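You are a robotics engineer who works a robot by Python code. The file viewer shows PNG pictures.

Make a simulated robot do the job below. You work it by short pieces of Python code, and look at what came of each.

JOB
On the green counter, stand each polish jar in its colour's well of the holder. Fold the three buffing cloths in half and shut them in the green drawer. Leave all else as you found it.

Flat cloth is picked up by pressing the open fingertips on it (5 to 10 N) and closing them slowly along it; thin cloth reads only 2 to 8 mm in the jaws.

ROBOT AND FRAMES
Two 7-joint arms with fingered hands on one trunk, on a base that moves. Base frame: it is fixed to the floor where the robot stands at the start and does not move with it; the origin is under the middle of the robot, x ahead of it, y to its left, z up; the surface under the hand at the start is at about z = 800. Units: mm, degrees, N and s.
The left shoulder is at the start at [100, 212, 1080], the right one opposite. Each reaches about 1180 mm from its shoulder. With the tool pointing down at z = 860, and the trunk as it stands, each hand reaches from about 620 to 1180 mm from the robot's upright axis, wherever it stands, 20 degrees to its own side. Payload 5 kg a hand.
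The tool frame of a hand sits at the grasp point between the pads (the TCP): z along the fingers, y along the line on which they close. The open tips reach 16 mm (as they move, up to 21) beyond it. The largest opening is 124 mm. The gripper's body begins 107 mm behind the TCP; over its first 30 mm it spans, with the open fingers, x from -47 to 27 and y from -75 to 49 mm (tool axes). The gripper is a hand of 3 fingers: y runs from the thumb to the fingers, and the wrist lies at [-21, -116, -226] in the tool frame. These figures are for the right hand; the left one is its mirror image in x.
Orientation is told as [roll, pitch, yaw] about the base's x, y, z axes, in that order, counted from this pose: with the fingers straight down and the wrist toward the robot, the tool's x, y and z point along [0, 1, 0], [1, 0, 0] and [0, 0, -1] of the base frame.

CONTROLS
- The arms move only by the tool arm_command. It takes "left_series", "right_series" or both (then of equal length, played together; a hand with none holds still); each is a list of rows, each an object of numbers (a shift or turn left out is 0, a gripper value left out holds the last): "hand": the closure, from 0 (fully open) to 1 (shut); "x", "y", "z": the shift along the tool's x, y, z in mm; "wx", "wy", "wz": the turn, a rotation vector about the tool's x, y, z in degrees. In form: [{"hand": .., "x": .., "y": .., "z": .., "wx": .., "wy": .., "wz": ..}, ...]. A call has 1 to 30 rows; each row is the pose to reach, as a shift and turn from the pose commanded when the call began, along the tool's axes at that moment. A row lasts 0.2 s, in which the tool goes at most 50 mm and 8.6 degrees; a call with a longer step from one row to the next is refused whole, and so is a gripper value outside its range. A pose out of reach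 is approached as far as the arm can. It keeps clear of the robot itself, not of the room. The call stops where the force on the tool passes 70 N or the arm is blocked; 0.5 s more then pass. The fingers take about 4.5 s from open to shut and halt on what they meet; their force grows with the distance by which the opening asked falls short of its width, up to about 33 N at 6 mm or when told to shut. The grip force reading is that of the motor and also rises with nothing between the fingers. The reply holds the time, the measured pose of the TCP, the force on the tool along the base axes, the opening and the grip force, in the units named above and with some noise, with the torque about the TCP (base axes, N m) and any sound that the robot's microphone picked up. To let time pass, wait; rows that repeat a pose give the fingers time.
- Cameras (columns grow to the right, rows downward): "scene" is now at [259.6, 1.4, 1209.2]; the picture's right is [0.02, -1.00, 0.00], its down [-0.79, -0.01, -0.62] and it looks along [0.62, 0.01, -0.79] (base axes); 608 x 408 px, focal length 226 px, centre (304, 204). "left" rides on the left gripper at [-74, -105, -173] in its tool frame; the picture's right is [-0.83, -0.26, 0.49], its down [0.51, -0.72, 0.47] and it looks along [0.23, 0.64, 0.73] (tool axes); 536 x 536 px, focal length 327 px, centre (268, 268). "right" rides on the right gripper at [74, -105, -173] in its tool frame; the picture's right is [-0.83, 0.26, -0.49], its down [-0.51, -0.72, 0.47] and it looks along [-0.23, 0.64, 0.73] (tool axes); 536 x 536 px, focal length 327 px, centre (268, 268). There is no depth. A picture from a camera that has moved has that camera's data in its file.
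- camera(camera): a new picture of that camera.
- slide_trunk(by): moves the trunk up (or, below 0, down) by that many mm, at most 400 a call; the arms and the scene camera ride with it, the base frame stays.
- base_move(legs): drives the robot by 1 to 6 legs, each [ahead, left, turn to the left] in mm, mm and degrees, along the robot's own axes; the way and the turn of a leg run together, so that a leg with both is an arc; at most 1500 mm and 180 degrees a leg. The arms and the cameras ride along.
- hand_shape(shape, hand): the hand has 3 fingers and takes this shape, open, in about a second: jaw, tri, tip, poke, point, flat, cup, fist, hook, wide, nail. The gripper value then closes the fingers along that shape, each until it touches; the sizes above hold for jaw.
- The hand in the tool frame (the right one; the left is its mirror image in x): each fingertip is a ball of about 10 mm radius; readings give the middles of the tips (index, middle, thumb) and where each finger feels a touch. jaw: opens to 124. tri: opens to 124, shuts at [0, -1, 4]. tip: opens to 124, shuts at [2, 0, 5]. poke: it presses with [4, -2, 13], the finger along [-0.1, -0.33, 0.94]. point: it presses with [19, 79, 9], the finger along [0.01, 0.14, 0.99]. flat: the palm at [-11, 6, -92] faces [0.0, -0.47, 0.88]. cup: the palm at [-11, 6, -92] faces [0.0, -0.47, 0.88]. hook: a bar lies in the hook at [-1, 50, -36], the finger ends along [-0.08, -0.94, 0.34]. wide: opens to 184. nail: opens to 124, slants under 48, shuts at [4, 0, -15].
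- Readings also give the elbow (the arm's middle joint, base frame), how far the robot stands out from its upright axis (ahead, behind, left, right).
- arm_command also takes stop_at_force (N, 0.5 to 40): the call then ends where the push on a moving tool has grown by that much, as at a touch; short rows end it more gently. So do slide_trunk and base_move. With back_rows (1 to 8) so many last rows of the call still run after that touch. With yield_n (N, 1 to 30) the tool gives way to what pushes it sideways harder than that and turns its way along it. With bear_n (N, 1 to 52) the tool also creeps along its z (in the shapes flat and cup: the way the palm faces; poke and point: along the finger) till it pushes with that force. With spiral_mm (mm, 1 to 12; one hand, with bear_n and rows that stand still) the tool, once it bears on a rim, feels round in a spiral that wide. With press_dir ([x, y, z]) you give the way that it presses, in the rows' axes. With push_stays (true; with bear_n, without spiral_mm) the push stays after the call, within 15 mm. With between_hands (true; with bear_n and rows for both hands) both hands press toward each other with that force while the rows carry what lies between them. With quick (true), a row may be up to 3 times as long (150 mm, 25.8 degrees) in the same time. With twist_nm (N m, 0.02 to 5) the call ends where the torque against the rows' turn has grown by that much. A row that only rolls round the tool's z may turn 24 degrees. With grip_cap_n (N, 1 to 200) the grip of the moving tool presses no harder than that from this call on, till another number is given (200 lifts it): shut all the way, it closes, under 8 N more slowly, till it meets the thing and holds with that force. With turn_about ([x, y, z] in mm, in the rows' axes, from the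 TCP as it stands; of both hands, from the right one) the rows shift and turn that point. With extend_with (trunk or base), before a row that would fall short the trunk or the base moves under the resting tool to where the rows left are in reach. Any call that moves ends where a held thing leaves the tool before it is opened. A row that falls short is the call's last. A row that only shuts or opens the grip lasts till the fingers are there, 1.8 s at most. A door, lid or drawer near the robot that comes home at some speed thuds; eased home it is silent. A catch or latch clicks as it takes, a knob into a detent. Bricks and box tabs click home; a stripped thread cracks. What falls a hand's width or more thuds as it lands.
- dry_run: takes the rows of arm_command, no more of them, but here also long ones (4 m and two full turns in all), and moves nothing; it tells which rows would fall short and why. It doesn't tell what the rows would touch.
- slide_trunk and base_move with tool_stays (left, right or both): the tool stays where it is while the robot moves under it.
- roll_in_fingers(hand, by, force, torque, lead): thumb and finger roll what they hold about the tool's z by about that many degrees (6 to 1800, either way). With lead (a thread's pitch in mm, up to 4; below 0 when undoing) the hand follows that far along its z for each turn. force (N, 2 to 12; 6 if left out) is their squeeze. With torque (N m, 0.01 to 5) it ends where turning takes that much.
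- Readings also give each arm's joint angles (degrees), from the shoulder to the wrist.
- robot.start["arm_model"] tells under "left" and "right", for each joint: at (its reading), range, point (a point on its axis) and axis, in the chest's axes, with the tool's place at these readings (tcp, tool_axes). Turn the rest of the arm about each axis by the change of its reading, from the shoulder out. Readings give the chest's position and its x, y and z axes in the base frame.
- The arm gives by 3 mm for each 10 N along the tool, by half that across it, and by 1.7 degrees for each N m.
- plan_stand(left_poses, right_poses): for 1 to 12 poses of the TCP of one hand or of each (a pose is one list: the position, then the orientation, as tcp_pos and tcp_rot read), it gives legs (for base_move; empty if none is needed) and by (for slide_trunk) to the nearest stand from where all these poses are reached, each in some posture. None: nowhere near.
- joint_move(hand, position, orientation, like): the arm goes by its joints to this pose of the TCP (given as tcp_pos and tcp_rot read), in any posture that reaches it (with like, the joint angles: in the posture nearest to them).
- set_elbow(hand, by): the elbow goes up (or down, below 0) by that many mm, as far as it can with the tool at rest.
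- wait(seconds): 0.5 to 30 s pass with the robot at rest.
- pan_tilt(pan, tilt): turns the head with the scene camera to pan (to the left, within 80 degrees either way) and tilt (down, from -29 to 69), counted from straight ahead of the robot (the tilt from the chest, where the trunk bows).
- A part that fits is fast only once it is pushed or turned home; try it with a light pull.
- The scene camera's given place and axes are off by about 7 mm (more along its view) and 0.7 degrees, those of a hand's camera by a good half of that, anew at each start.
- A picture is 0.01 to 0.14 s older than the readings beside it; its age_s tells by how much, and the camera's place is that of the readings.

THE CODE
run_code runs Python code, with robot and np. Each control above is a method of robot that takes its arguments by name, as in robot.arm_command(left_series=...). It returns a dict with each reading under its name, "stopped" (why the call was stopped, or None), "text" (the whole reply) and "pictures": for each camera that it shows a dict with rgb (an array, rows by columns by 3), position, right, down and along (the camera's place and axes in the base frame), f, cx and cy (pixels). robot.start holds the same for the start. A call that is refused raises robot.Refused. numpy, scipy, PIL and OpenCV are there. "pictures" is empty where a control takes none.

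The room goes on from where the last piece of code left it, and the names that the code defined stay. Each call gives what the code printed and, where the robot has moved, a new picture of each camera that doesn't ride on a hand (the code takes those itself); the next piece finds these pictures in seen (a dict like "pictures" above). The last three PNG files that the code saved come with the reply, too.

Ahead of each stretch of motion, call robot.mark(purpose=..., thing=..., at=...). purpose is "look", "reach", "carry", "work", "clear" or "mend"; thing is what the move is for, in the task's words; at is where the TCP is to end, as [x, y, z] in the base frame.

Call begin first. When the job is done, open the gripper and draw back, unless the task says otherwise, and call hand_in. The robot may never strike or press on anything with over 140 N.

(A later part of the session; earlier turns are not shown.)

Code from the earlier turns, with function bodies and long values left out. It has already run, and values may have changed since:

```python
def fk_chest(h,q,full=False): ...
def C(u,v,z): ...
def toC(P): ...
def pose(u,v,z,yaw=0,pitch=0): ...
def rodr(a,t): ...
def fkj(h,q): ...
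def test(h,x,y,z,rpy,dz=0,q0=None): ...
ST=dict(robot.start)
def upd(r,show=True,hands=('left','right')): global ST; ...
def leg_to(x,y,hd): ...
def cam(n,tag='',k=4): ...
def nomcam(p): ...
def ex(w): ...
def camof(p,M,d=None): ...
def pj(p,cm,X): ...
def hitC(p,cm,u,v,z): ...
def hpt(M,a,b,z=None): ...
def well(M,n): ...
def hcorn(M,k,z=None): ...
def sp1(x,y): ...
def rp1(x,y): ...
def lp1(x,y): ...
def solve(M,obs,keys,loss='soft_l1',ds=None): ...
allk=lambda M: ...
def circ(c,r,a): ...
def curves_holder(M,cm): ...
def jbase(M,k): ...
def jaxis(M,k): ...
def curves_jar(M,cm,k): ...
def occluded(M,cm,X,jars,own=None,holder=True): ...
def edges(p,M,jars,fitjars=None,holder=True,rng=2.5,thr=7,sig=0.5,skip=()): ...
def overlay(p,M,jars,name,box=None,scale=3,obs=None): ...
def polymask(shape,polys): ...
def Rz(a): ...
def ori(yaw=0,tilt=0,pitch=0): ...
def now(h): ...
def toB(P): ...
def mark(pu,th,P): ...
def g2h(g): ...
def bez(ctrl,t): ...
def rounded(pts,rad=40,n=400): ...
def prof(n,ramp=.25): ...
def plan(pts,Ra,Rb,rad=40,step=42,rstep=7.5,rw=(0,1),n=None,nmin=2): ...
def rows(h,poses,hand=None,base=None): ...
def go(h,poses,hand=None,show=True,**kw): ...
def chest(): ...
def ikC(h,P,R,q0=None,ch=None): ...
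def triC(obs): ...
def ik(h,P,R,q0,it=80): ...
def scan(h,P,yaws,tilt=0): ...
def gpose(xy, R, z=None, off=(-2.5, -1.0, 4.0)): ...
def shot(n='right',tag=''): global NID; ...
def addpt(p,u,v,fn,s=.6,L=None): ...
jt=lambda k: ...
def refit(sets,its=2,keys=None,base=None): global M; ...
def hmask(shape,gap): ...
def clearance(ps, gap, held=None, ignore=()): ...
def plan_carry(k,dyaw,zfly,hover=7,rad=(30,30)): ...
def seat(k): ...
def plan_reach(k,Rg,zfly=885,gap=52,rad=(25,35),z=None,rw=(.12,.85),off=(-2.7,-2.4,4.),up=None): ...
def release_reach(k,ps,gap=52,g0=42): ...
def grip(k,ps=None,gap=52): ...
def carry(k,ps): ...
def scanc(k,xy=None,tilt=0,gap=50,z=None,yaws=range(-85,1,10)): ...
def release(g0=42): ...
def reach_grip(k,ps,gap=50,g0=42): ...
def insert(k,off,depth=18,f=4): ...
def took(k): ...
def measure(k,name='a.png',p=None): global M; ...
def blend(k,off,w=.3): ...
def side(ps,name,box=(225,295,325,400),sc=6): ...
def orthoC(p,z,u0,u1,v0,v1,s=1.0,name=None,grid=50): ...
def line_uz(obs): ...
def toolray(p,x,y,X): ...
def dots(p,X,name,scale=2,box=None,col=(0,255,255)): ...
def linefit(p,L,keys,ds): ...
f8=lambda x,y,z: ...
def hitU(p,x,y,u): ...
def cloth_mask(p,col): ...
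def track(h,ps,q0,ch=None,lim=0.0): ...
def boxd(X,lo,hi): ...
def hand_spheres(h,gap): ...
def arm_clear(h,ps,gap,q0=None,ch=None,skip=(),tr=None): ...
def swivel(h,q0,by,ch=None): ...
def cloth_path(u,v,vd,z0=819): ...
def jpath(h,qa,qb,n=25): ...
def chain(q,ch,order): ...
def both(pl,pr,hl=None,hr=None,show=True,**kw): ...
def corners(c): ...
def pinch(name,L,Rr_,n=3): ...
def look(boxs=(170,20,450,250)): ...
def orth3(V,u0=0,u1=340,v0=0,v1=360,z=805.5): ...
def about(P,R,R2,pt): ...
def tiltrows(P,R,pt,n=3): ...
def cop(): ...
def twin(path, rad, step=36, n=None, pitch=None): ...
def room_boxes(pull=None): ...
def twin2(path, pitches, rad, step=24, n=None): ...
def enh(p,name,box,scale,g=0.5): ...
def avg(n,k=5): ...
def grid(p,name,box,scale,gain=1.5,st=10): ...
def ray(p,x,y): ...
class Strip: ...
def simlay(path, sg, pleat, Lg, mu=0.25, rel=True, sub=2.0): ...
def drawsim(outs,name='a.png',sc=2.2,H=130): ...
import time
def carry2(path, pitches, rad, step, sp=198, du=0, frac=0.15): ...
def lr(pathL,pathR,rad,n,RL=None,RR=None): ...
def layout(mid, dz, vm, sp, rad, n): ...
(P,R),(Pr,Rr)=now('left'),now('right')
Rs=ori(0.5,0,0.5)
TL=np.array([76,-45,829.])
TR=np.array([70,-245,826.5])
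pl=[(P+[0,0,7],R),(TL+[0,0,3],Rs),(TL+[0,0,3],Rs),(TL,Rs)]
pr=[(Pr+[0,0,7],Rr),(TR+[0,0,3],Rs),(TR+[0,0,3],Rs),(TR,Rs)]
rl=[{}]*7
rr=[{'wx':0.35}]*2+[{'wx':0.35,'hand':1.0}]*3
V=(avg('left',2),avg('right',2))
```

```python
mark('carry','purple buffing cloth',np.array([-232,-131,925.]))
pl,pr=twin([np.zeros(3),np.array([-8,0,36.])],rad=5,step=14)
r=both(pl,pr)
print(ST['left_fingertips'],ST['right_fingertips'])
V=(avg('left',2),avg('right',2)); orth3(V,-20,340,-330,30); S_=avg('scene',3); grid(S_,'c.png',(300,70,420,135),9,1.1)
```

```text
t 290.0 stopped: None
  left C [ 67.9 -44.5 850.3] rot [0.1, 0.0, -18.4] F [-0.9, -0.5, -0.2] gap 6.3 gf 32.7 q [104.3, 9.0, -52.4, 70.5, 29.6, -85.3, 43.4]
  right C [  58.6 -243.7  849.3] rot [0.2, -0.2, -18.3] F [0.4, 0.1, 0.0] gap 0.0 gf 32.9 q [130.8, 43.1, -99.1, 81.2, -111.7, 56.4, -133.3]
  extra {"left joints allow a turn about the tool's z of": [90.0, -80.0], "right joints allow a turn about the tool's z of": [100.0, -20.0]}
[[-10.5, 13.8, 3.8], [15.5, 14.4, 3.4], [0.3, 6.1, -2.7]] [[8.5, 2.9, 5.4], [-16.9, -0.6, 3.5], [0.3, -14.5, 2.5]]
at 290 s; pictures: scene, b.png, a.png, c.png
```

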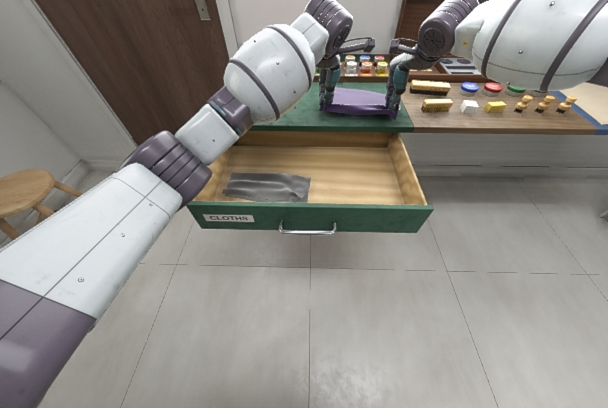

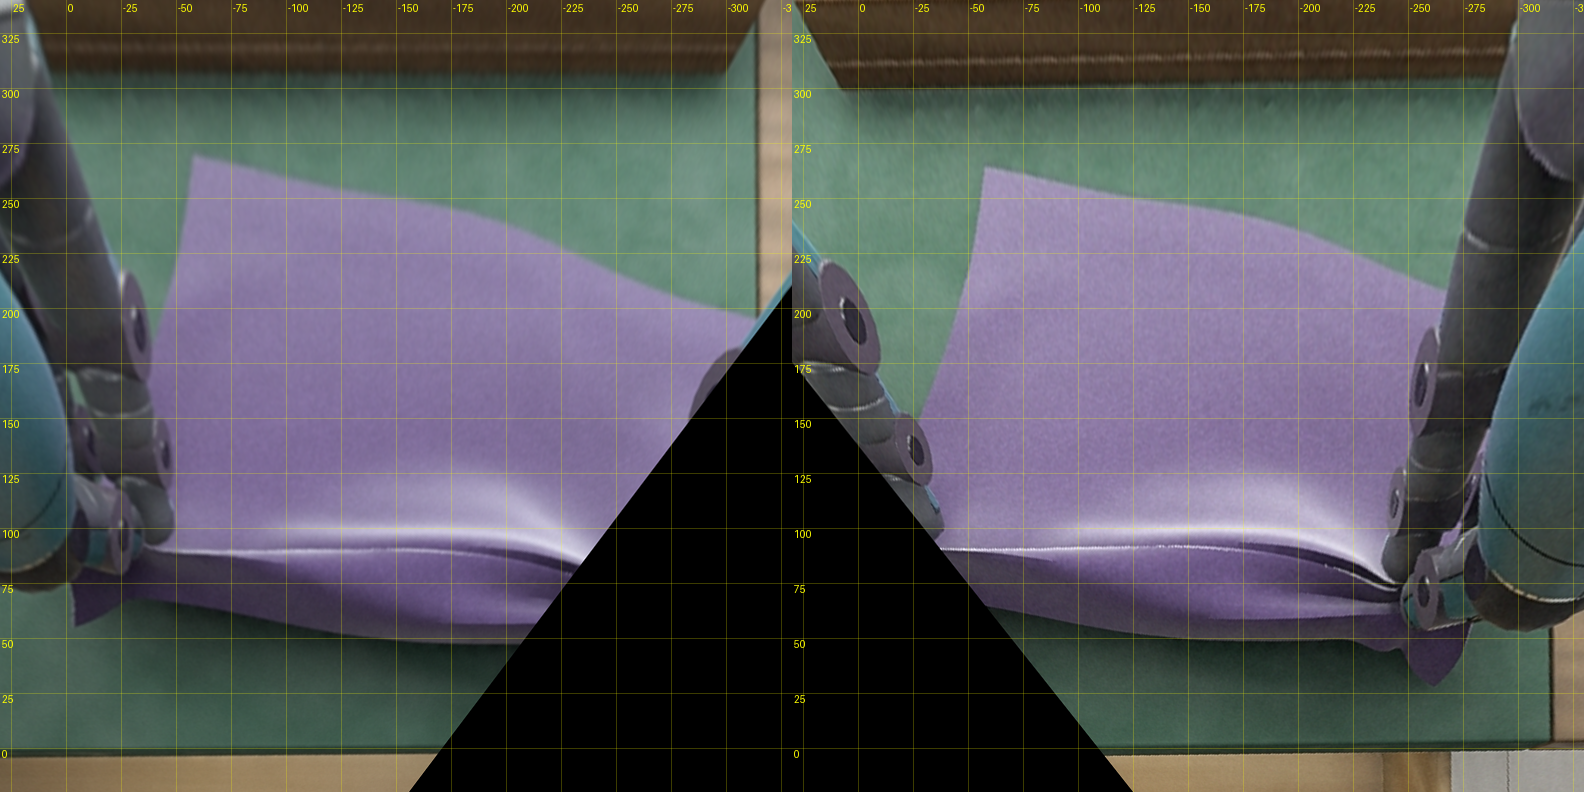

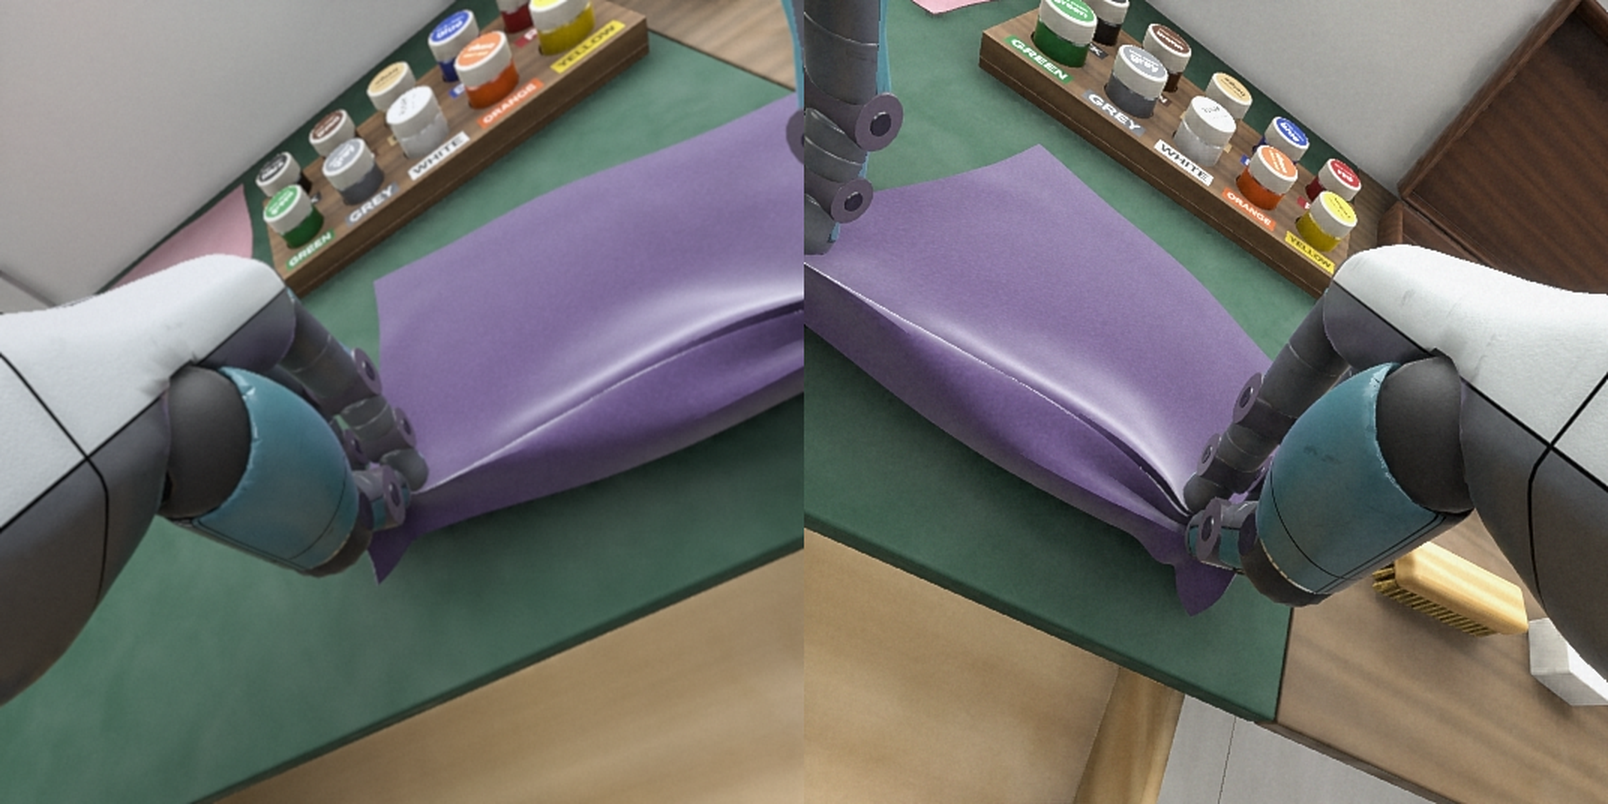

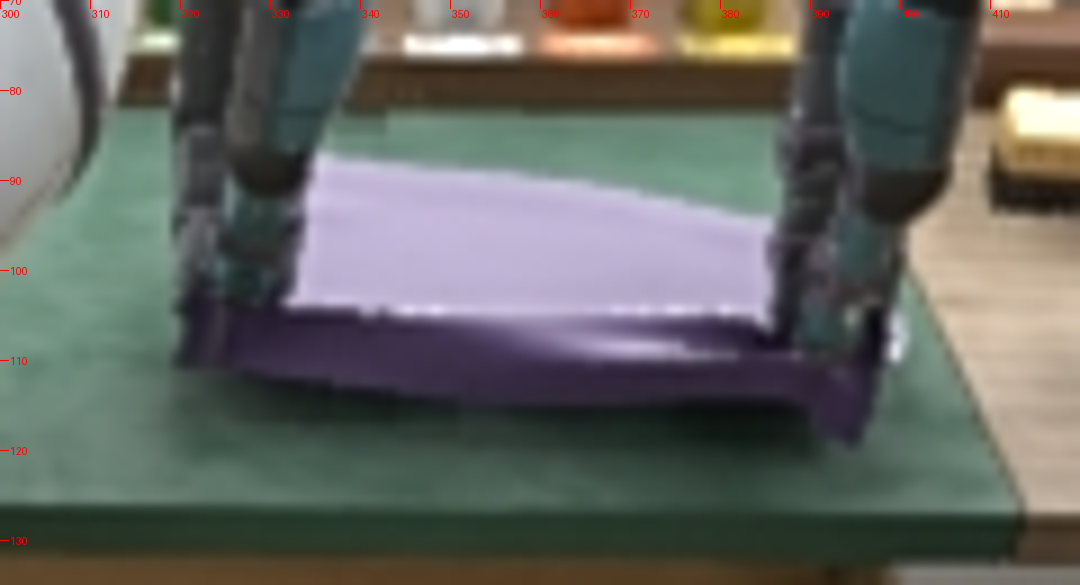

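```python
def pair(mid,d1,sp,rad,n,w01=(0,.6),R1=None,rw=(0,1)):
    # mid: path of the point between the hands; d1: final (du,dz) of left minus right; sp: distance between the hands
    (P,R),(Pr,Rr)=now('left'),now('right'); o=plan([(P+Pr)/2]+[np.array(p,float) for p in mid],R,R if R1 is None else R1,rad=rad,n=n,rw=rw); o2=plan([(P+Pr)/2]+[np.array(p,float) for p in mid],Rr,Rr if R1 is None else R1,rad=rad,n=n,rw=rw)
    w=np.clip((prof(n)-w01[0])/(w01[1]-w01[0]),0,1); d0=P-Pr; L0=np.linalg.norm(d0); pl=[];pr=[]
    for (p,Ra),(_,Rb),x in zip(o,o2,w):
        d=d0*(1-x)+np.array([d1[0],0,d1[1]])*x; d[1]=np.sqrt((L0+(sp-L0)*min(1,3*x))**2-d[0]**2-d[2]**2); pl.append((p+d/2,Ra)); pr.append((p-d/2,Rb))
    return pl,pr
pl,pr=pair([[20,-141,895],[-60,-134,937],[-160,-128,942],[-232,-128,912]],(0,46),198,70,16)
print(arm_clear('left',pl,8,skip=('floor',)),arm_clear('right',pr,4,skip=('floor',)))
d=robot.dry_run(left_series=rows('left',pl),right_series=rows('right',pr))['text']; print(d[:200])
if d.startswith('every'):
    r=both(pl,pr)
    print(ST['left_fingertips'],ST['right_fingertips'])
    time.sleep(1.5)
    L_,R_,S_=avg('left',2),avg('right',2),avg('scene',4)
    grid(L_,'a.png',(230,230,536,440),3.6,1.3,20); grid(R_,'b.png',(0,230,310,440),3.5,1.3,20); grid(S_,'c.png',(295,115,435,215),8,1.5)
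```

```text
{'hand': (np.float64(36.3), 'hand0-slab row0'), 'arm': (np.float64(76.1), 'arm0-panel row11'), 'margin': 0, 'err': 7, 'el': array([-379.,  365.,  930.]), 'q': array([ 103.,   22.,  -56.,  121.,   41., -115.,   70.])} {'hand': (np.float64(33.8), 'hand1-slab row0'), 'arm': (np.float64(228.8), 'arm7-slab row0'), 'margin': 14, 'err': 0, 'el': array([-570., -631., 1129.]), 'q': array([ 138.,   65., -100.,  130., -120.,   73., -110.])}
every row is in reach
left fingertips at the last pose, as now bent (base frame): [[223.0, 71.0, 930.0], [231.0, 94.0, 931.0], [219.0, 83.0, 936.0]]
right fingertips at the last pose, as now bent (bas
t 293.8 stopped: None
  left C [-231.6  -32.3  934.7] rot [-0.1, -0.2, -18.2] F [-0.7, -0.5, 0.0] gap 4.5 gf 33.2 q [120.1, 29.2, -74.0, 121.5, 54.2, -102.2, 83.1]
  right C [-231.6 -224.7  888.9] rot [0.3, -0.3, -18.3] F [0.1, 0.2, 0.5] gap 0.0 gf 33.5 q [139.1, 65.4, -101.2, 130.0, -120.3, 71.9, -109.4]
  extra {"left joints allow a turn about the tool's z of": [240.0, -120.0], "right joints allow a turn about the tool's z of": [40.0, -40.0]}
[[-11.6, 12.9, 3.7], [14.9, 10.3, 0.6], [0.1, 7.2, -2.3]] [[8.5, 2.9, 5.4], [-16.9, -0.6, 3.5], [0.3, -14.5, 2.5]]
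at 296 s; pictures: scene, a.png, b.png, c.png
```

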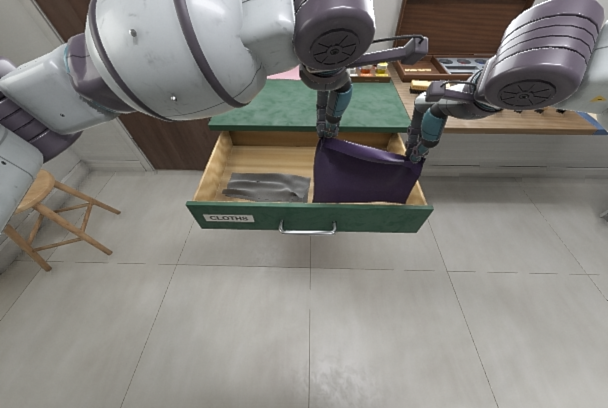

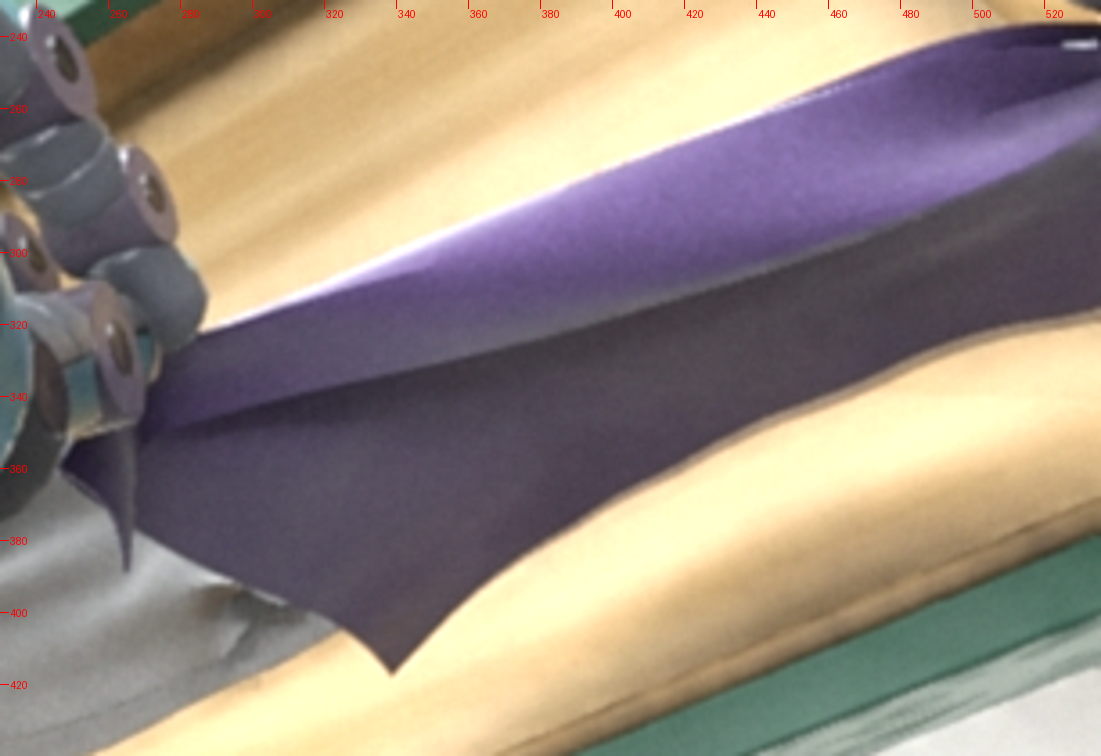

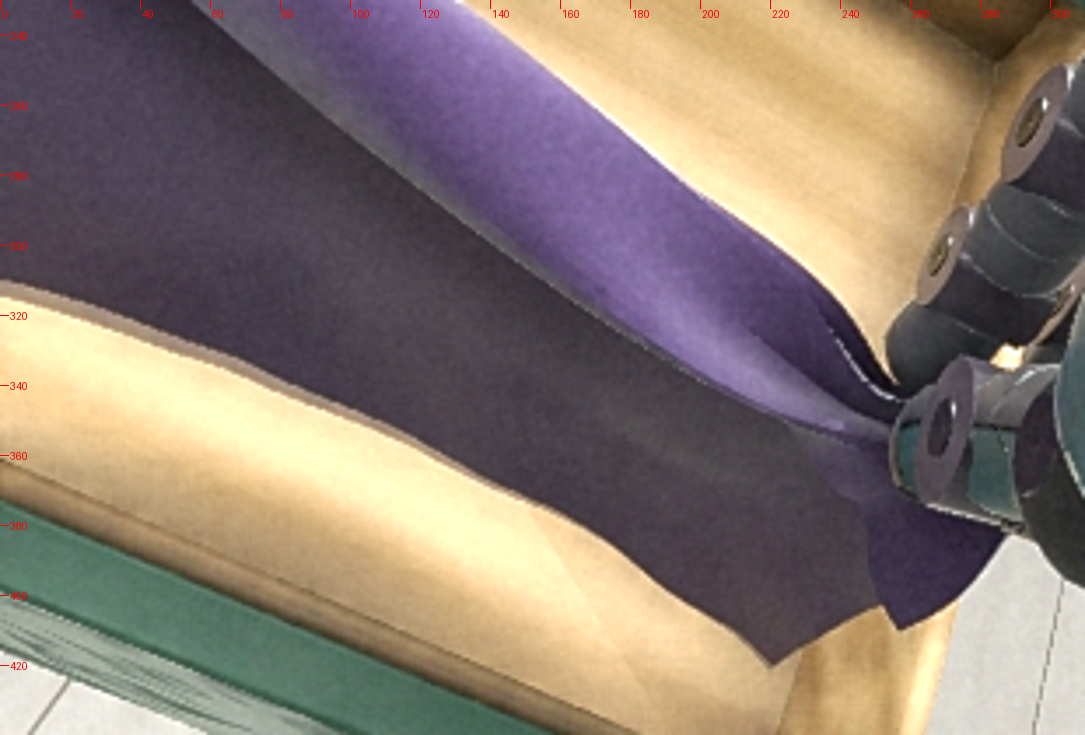

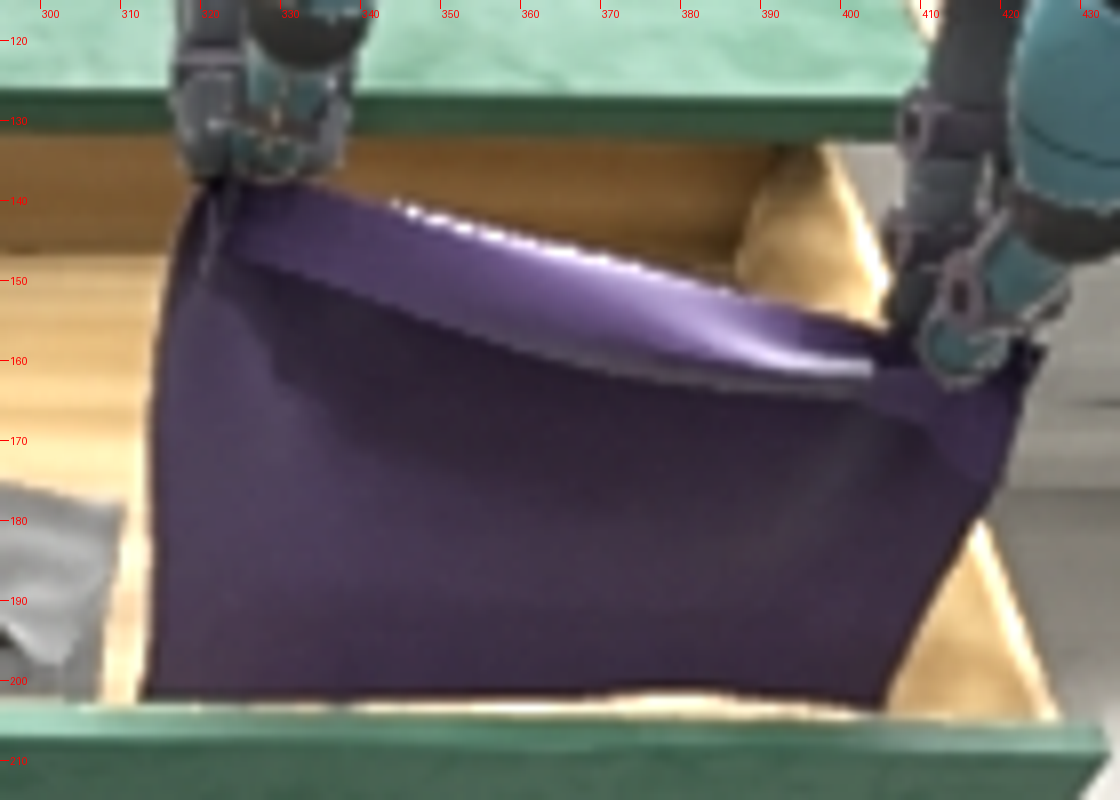

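```python
print('BL',triC([(L_,339,417),(S_,312.7,203)]),'BR',triC([(R_,220.5,420),(S_,405.5,203.5)]))
print('hem corners',triC([(L_,265,389),(S_,320,151)]),triC([(R_,256.5,410),(S_,418,175.5)]))
print(ST['left_elbow'],ST['right_elbow'])
pl,pr=pair([[-220,-128,862],[-94,-128,745]],(0,46),198,30,14)
print(arm_clear('left',pl,8,skip=('floor',)),arm_clear('right',pr,4,skip=('floor',)))
```

```text
BL (array([-246.18,   -2.18,  719.86]), array([0.7, 0.7])) BR (array([-246.69, -257.3 ,  728.52]), array([0.1, 0.1]))
hem corners (array([-257.82,  -13.02,  911.19]), array([0.3, 0.3])) (array([-265.08, -238.13,  853.3 ]), array([0.2, 0.2]))
[224.2, 556.2, 1051.9] [-302.0, -373.1, 1133.0]
{'hand': (np.float64(30.0), 'hand5-slab row13'), 'arm': (np.float64(124.4), 'arm3-panel row13'), 'margin': 13, 'err': 0, 'el': array([-378.,  399.,  976.]), 'q': array([111.,  27., -82., 101.,  41., -82.,  74.])} {'hand': (np.float64(24.0), 'hand6-sideR row11'), 'arm': (np.float64(127.7), 'arm7-sideR row13'), 'margin': 14, 'err': 0, 'el': array([-484., -573., 1074.]), 'q': array([ 125.,   53., -107.,  107., -132.,   55., -109.])}
at 296 s; pictures: none, as the robot has not moved
```

```python
pl,pr=pair([[-217,-128,866],[-94,-128,753]],(0,54),197.5,30,14,w01=(0,.2))
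mark('work','fold the purple buffing cloth into the drawer',np.array([-94,-128,753.]))
r=both(pl,pr)
V=(avg('left',2),avg('right',2)); S_=avg('scene',4); orth3(V,-290,0,-300,40,679); grid(S_,'c.png',(290,120,440,215),7,1.3)
```

```text
t 299.0 stopped: None
  left C [-94.2 -32.9 779.5] rot [0.1, -0.2, -18.3] F [-0.7, -0.3, -0.2] gap 4.5 gf 33.0 q [111.2, 26.7, -81.3, 101.2, 41.7, -83.5, 73.7]
  right C [ -94.4 -223.3  725.8] rot [0.3, -0.2, -18.2] F [0.3, 0.2, 0.3] gap 0.0 gf 32.7 q [124.7, 53.4, -105.1, 106.8, -131.5, 56.2, -110.3]
  extra {"left joints allow a turn about the tool's z of": [220.0, -110.0], "right joints allow a turn about the tool's z of": [40.0, -30.0]}
at 299 s; pictures: scene, b.png, a.png, c.png
```

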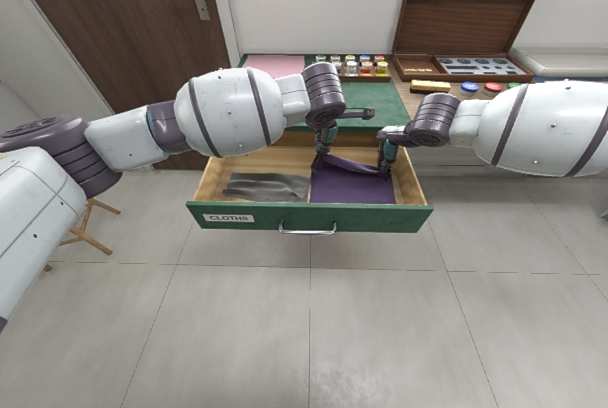

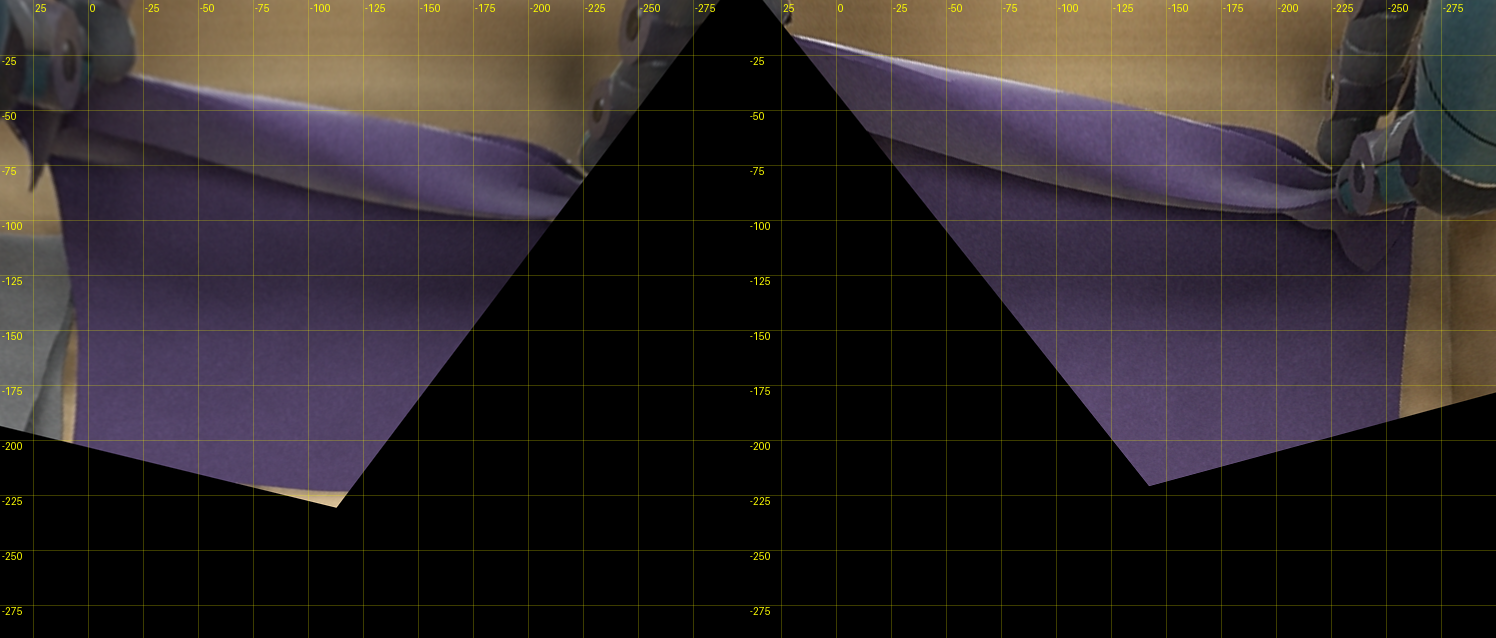

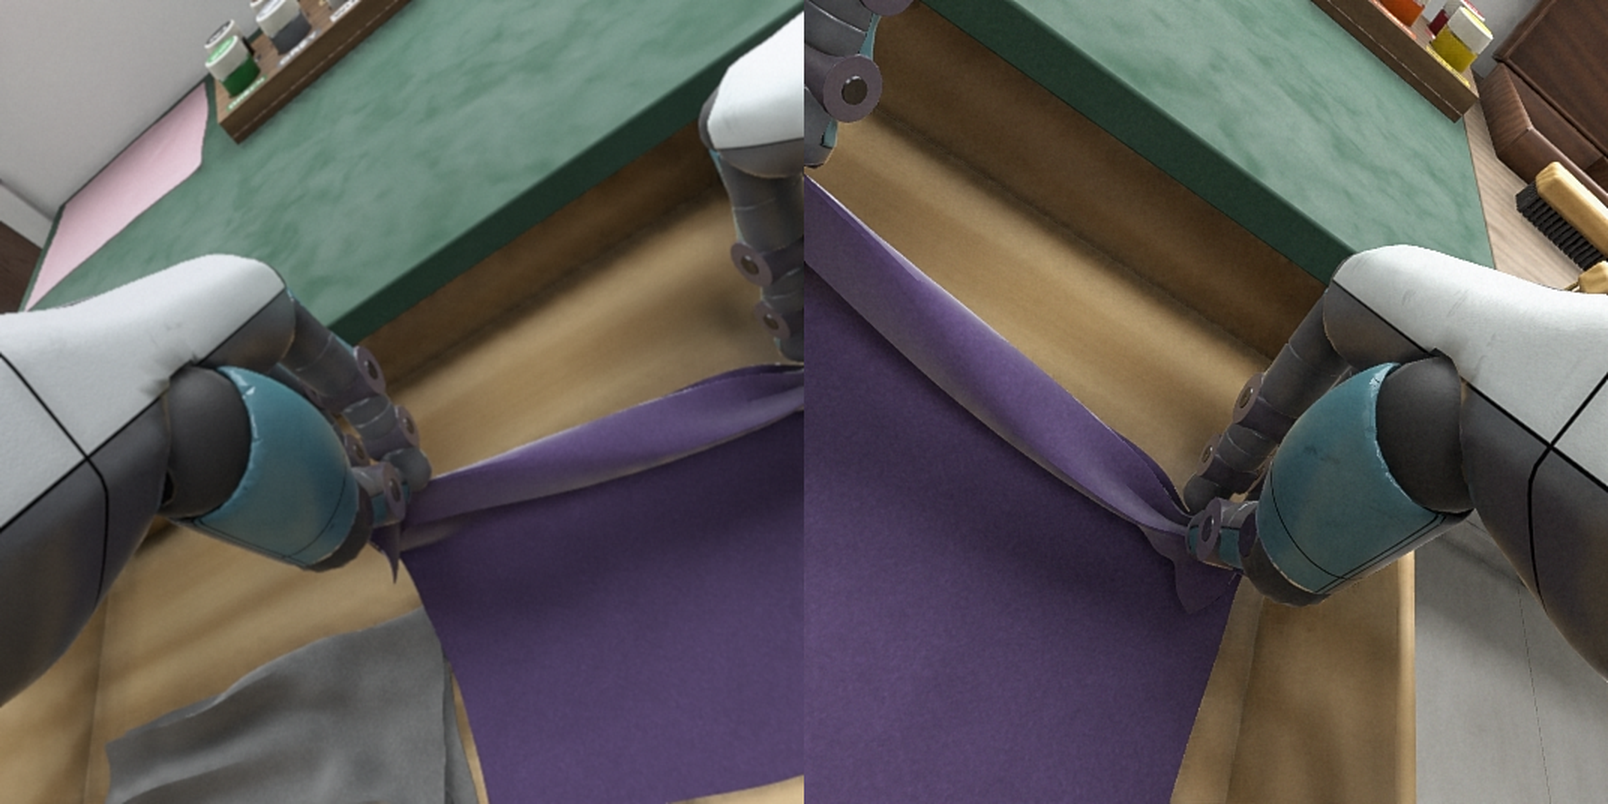

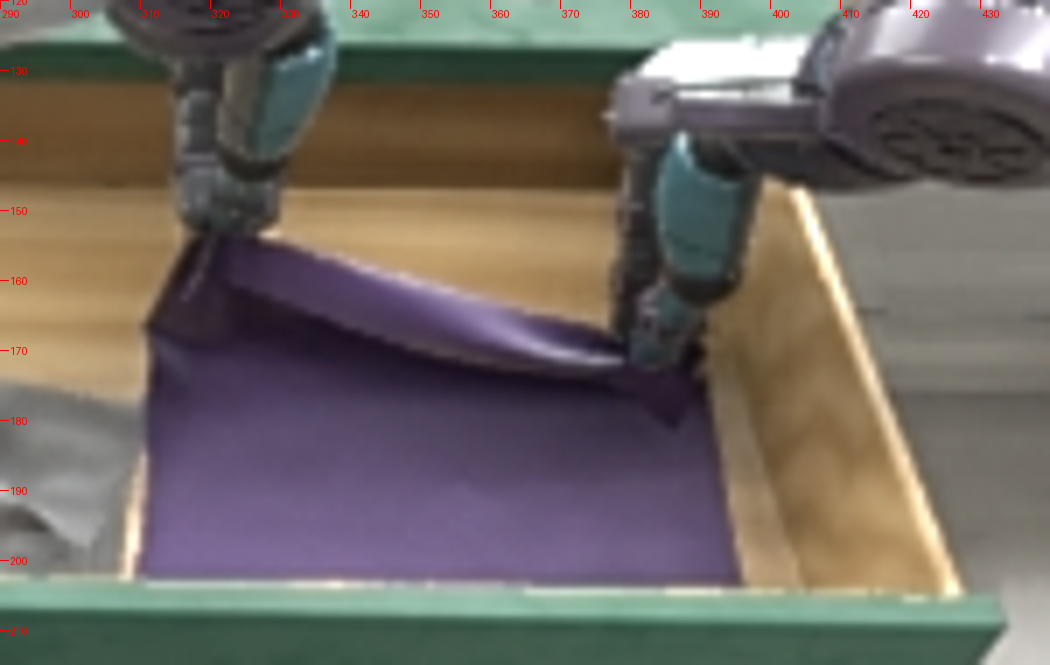

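```python
(P,R),(Pr,Rr)=now('left'),now('right'); n=9; Rm=ori(0.5,0,-0.6)
pl=plan([P,np.array([-130,-33,770.]),np.array([-166,-33,742.]),np.array([-183,-33,720.]),np.array([-184,-33,701.])],R,Rm,rad=22,n=n)
pr=plan([Pr,np.array([-112,-223,724.]),np.array([-124,-222,716.]),np.array([-124,-222,701.])],Rr,Rm,rad=10,n=n)
print([round(float(np.linalg.norm(a[0]+[7,0,0]-b[0]-[-14,0,0])),1) for a,b in zip(pl,pr)])
print(arm_clear('left',pl,8,skip=('floor',)),arm_clear('right',pr,4,skip=('floor',)))
r=both(pl,pr)
T0={h:(np.array(ST[h+'_ft_force']),np.array(ST[h+'_torque'])) for h in('left','right')}
V=(avg('left',2),avg('right',2)); S_=avg('scene',4); orth3(V,-290,0,-300,40,679); grid(S_,'c.png',(290,120,440,215),7,1.3)
```

```text
[198.2, 196.8, 195.0, 193.5, 192.4, 192.3, 192.7, 192.9, 193.0]
{'hand': (np.float64(34.1), 'hand10-panel row8'), 'arm': (np.float64(74.9), 'arm4-panel row8'), 'margin': 28, 'err': 0, 'el': array([-401.,  418.,  932.]), 'q': array([105.,  29., -86., 112.,  34., -86.,  82.])} {'hand': (np.float64(25.1), 'hand6-sideR row0'), 'arm': (np.float64(103.9), 'arm7-panel row8'), 'margin': 29, 'err': 0, 'el': array([-494., -580., 1061.]), 'q': array([ 123.,   55., -106.,  110., -135.,   57., -107.])}
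t 301.2 stopped: None
  left C [-184.3  -33.6  701.5] rot [0.0, 0.5, -18.4] F [-0.8, -0.1, 0.2] gap 4.5 gf 33.4 q [105.3, 29.5, -86.1, 111.8, 34.6, -85.5, 82.8]
  right C [-124.  -222.1  700.7] rot [-0.1, 0.7, -18.3] F [0.3, -0.2, 0.4] gap 0.0 gf 33.2 q [122.6, 54.7, -105.6, 110.1, -134.7, 57.4, -107.6]
  extra {"left joints allow a turn about the tool's z of": [240.0, -50.0], "right joints allow a turn about the tool's z of": [310.0, -40.0]}
at 301 s; pictures: scene, b.png, a.png, c.png
```

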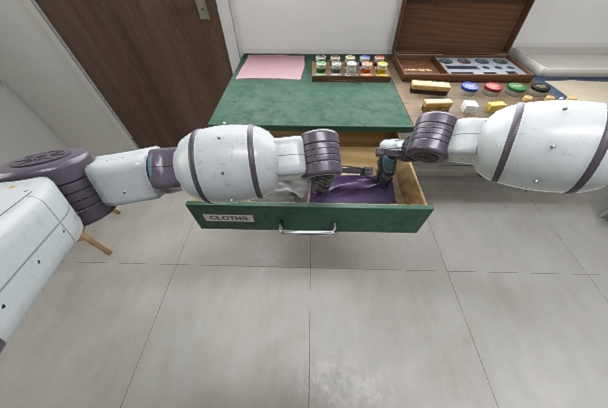

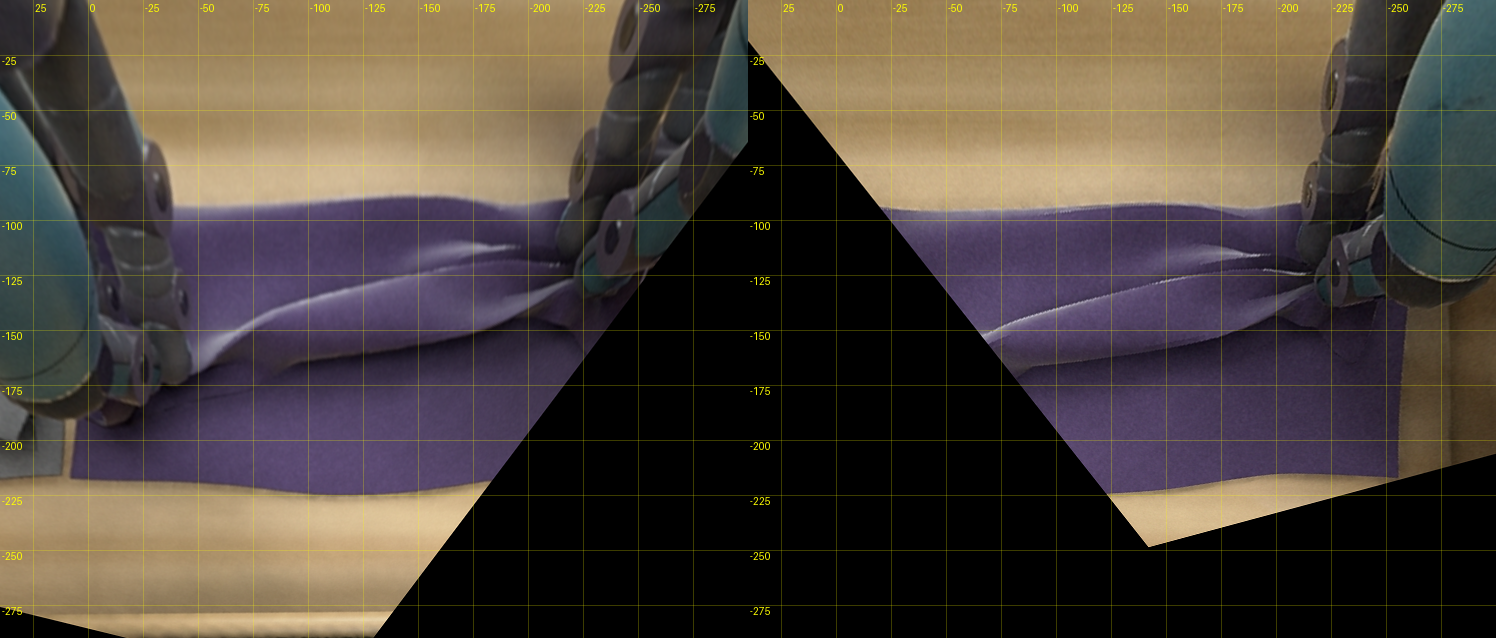

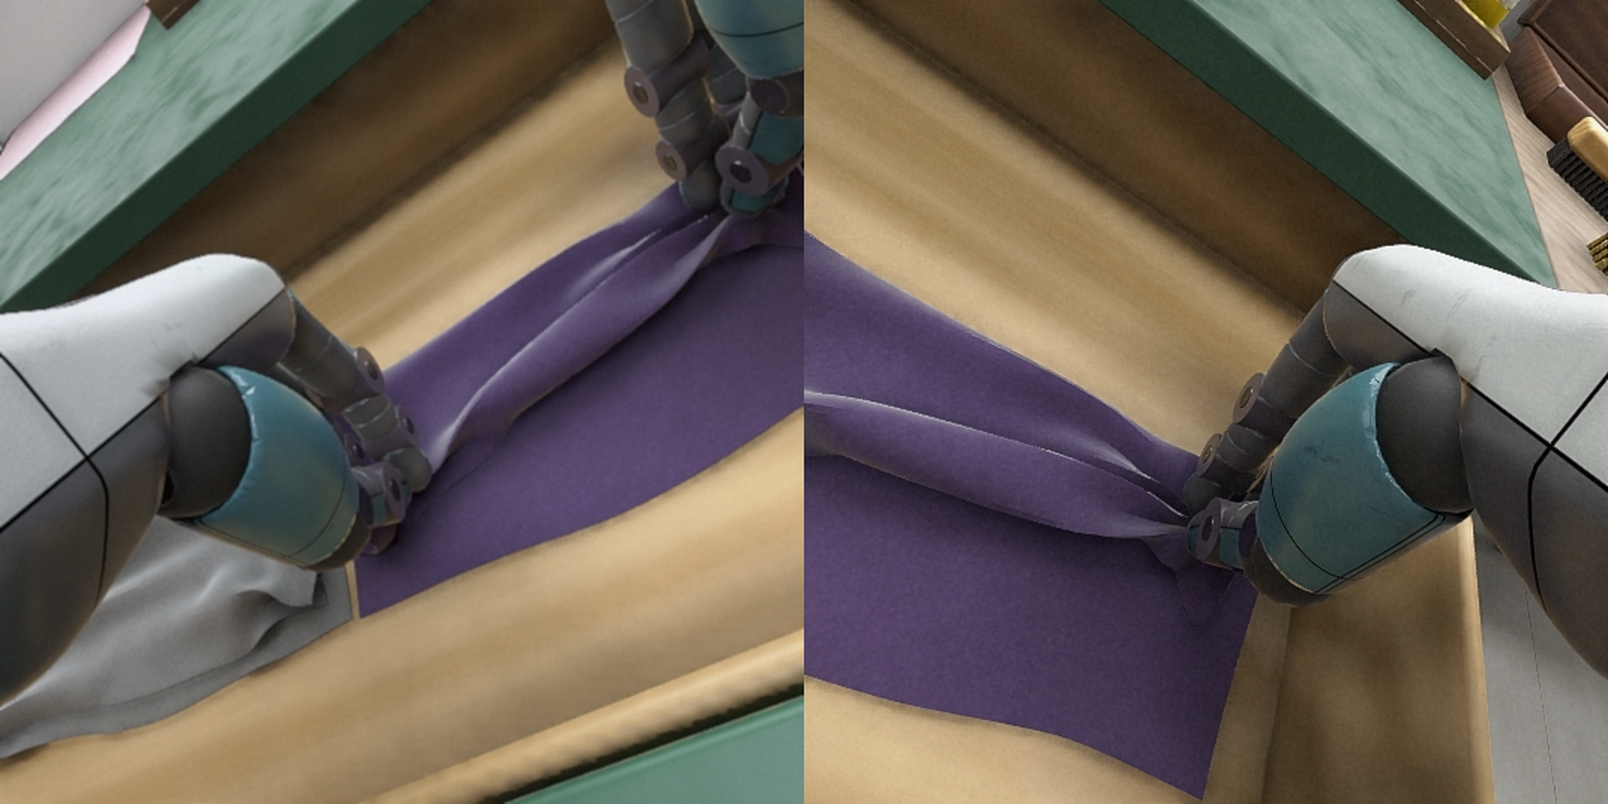

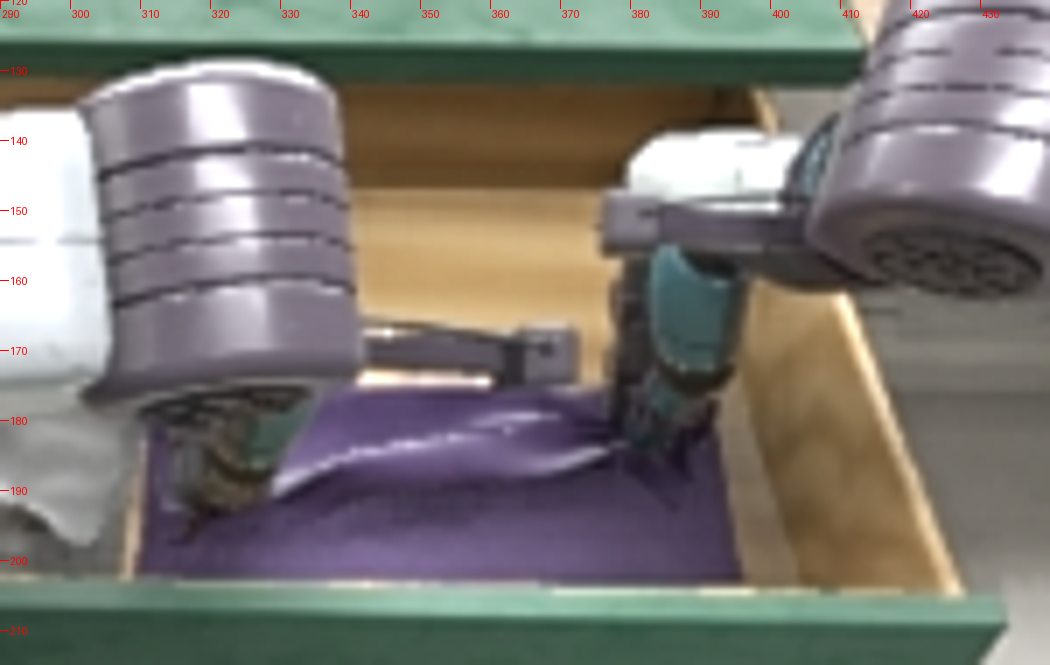

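```python
n=12; w=np.linspace(0,1,n+1)[1:]
rr=[{'z':3},{'z':5},{'z':5},{'z':5},{'z':5,'y':-9,'hand':g2h(13)},{'z':5,'y':-15,'hand':g2h(13)}]+[{'z':5,'y':-15-22*x,'hand':g2h(13+43*x)} for x in w]+[{'z':5,'y':-37}]
r=upd(robot.arm_command(right_series=rr,bear_n=3.5)); cop()
print(ST['left_fingertips'],ST['right_fingertips']); time.sleep(.5)
V=(avg('left',2),avg('right',2)); orth3(V,-290,0,-300,40,680)
```

```text
t 305.3 stopped: None
  left C [-184.1  -33.1  701.3] rot [0.0, 0.6, -18.4] F [-0.5, 0.0, 0.0] gap 4.5 gf 33.3 q [105.3, 29.5, -86.1, 111.8, 34.7, -85.5, 82.8]
  right C [-161.3 -223.1  696. ] rot [-0.1, 0.6, -18.3] F [0.3, 0.0, 0.2] gap 53.9 gf 0.0 q [121.3, 57.4, -105.4, 115.5, -137.7, 59.4, -104.9]
  extra {"right joints allow a turn about the tool's z of": [310.0, -40.0]}
left F [ 0.25  0.19 -0.2 ] centre of pressure u 129.7 v -0.6
right F [-0.06  0.19 -0.2 ] centre of pressure u -117.9 v 345.4
[[-11.6, 12.9, 3.7], [14.9, 10.3, 0.6], [0.1, 8.1, -2.1]] [[9.4, 38.0, 5.3], [-16.2, 38.4, 4.4], [-0.5, -38.6, 2.8]]
at 305 s; pictures: scene, b.png, a.png
```

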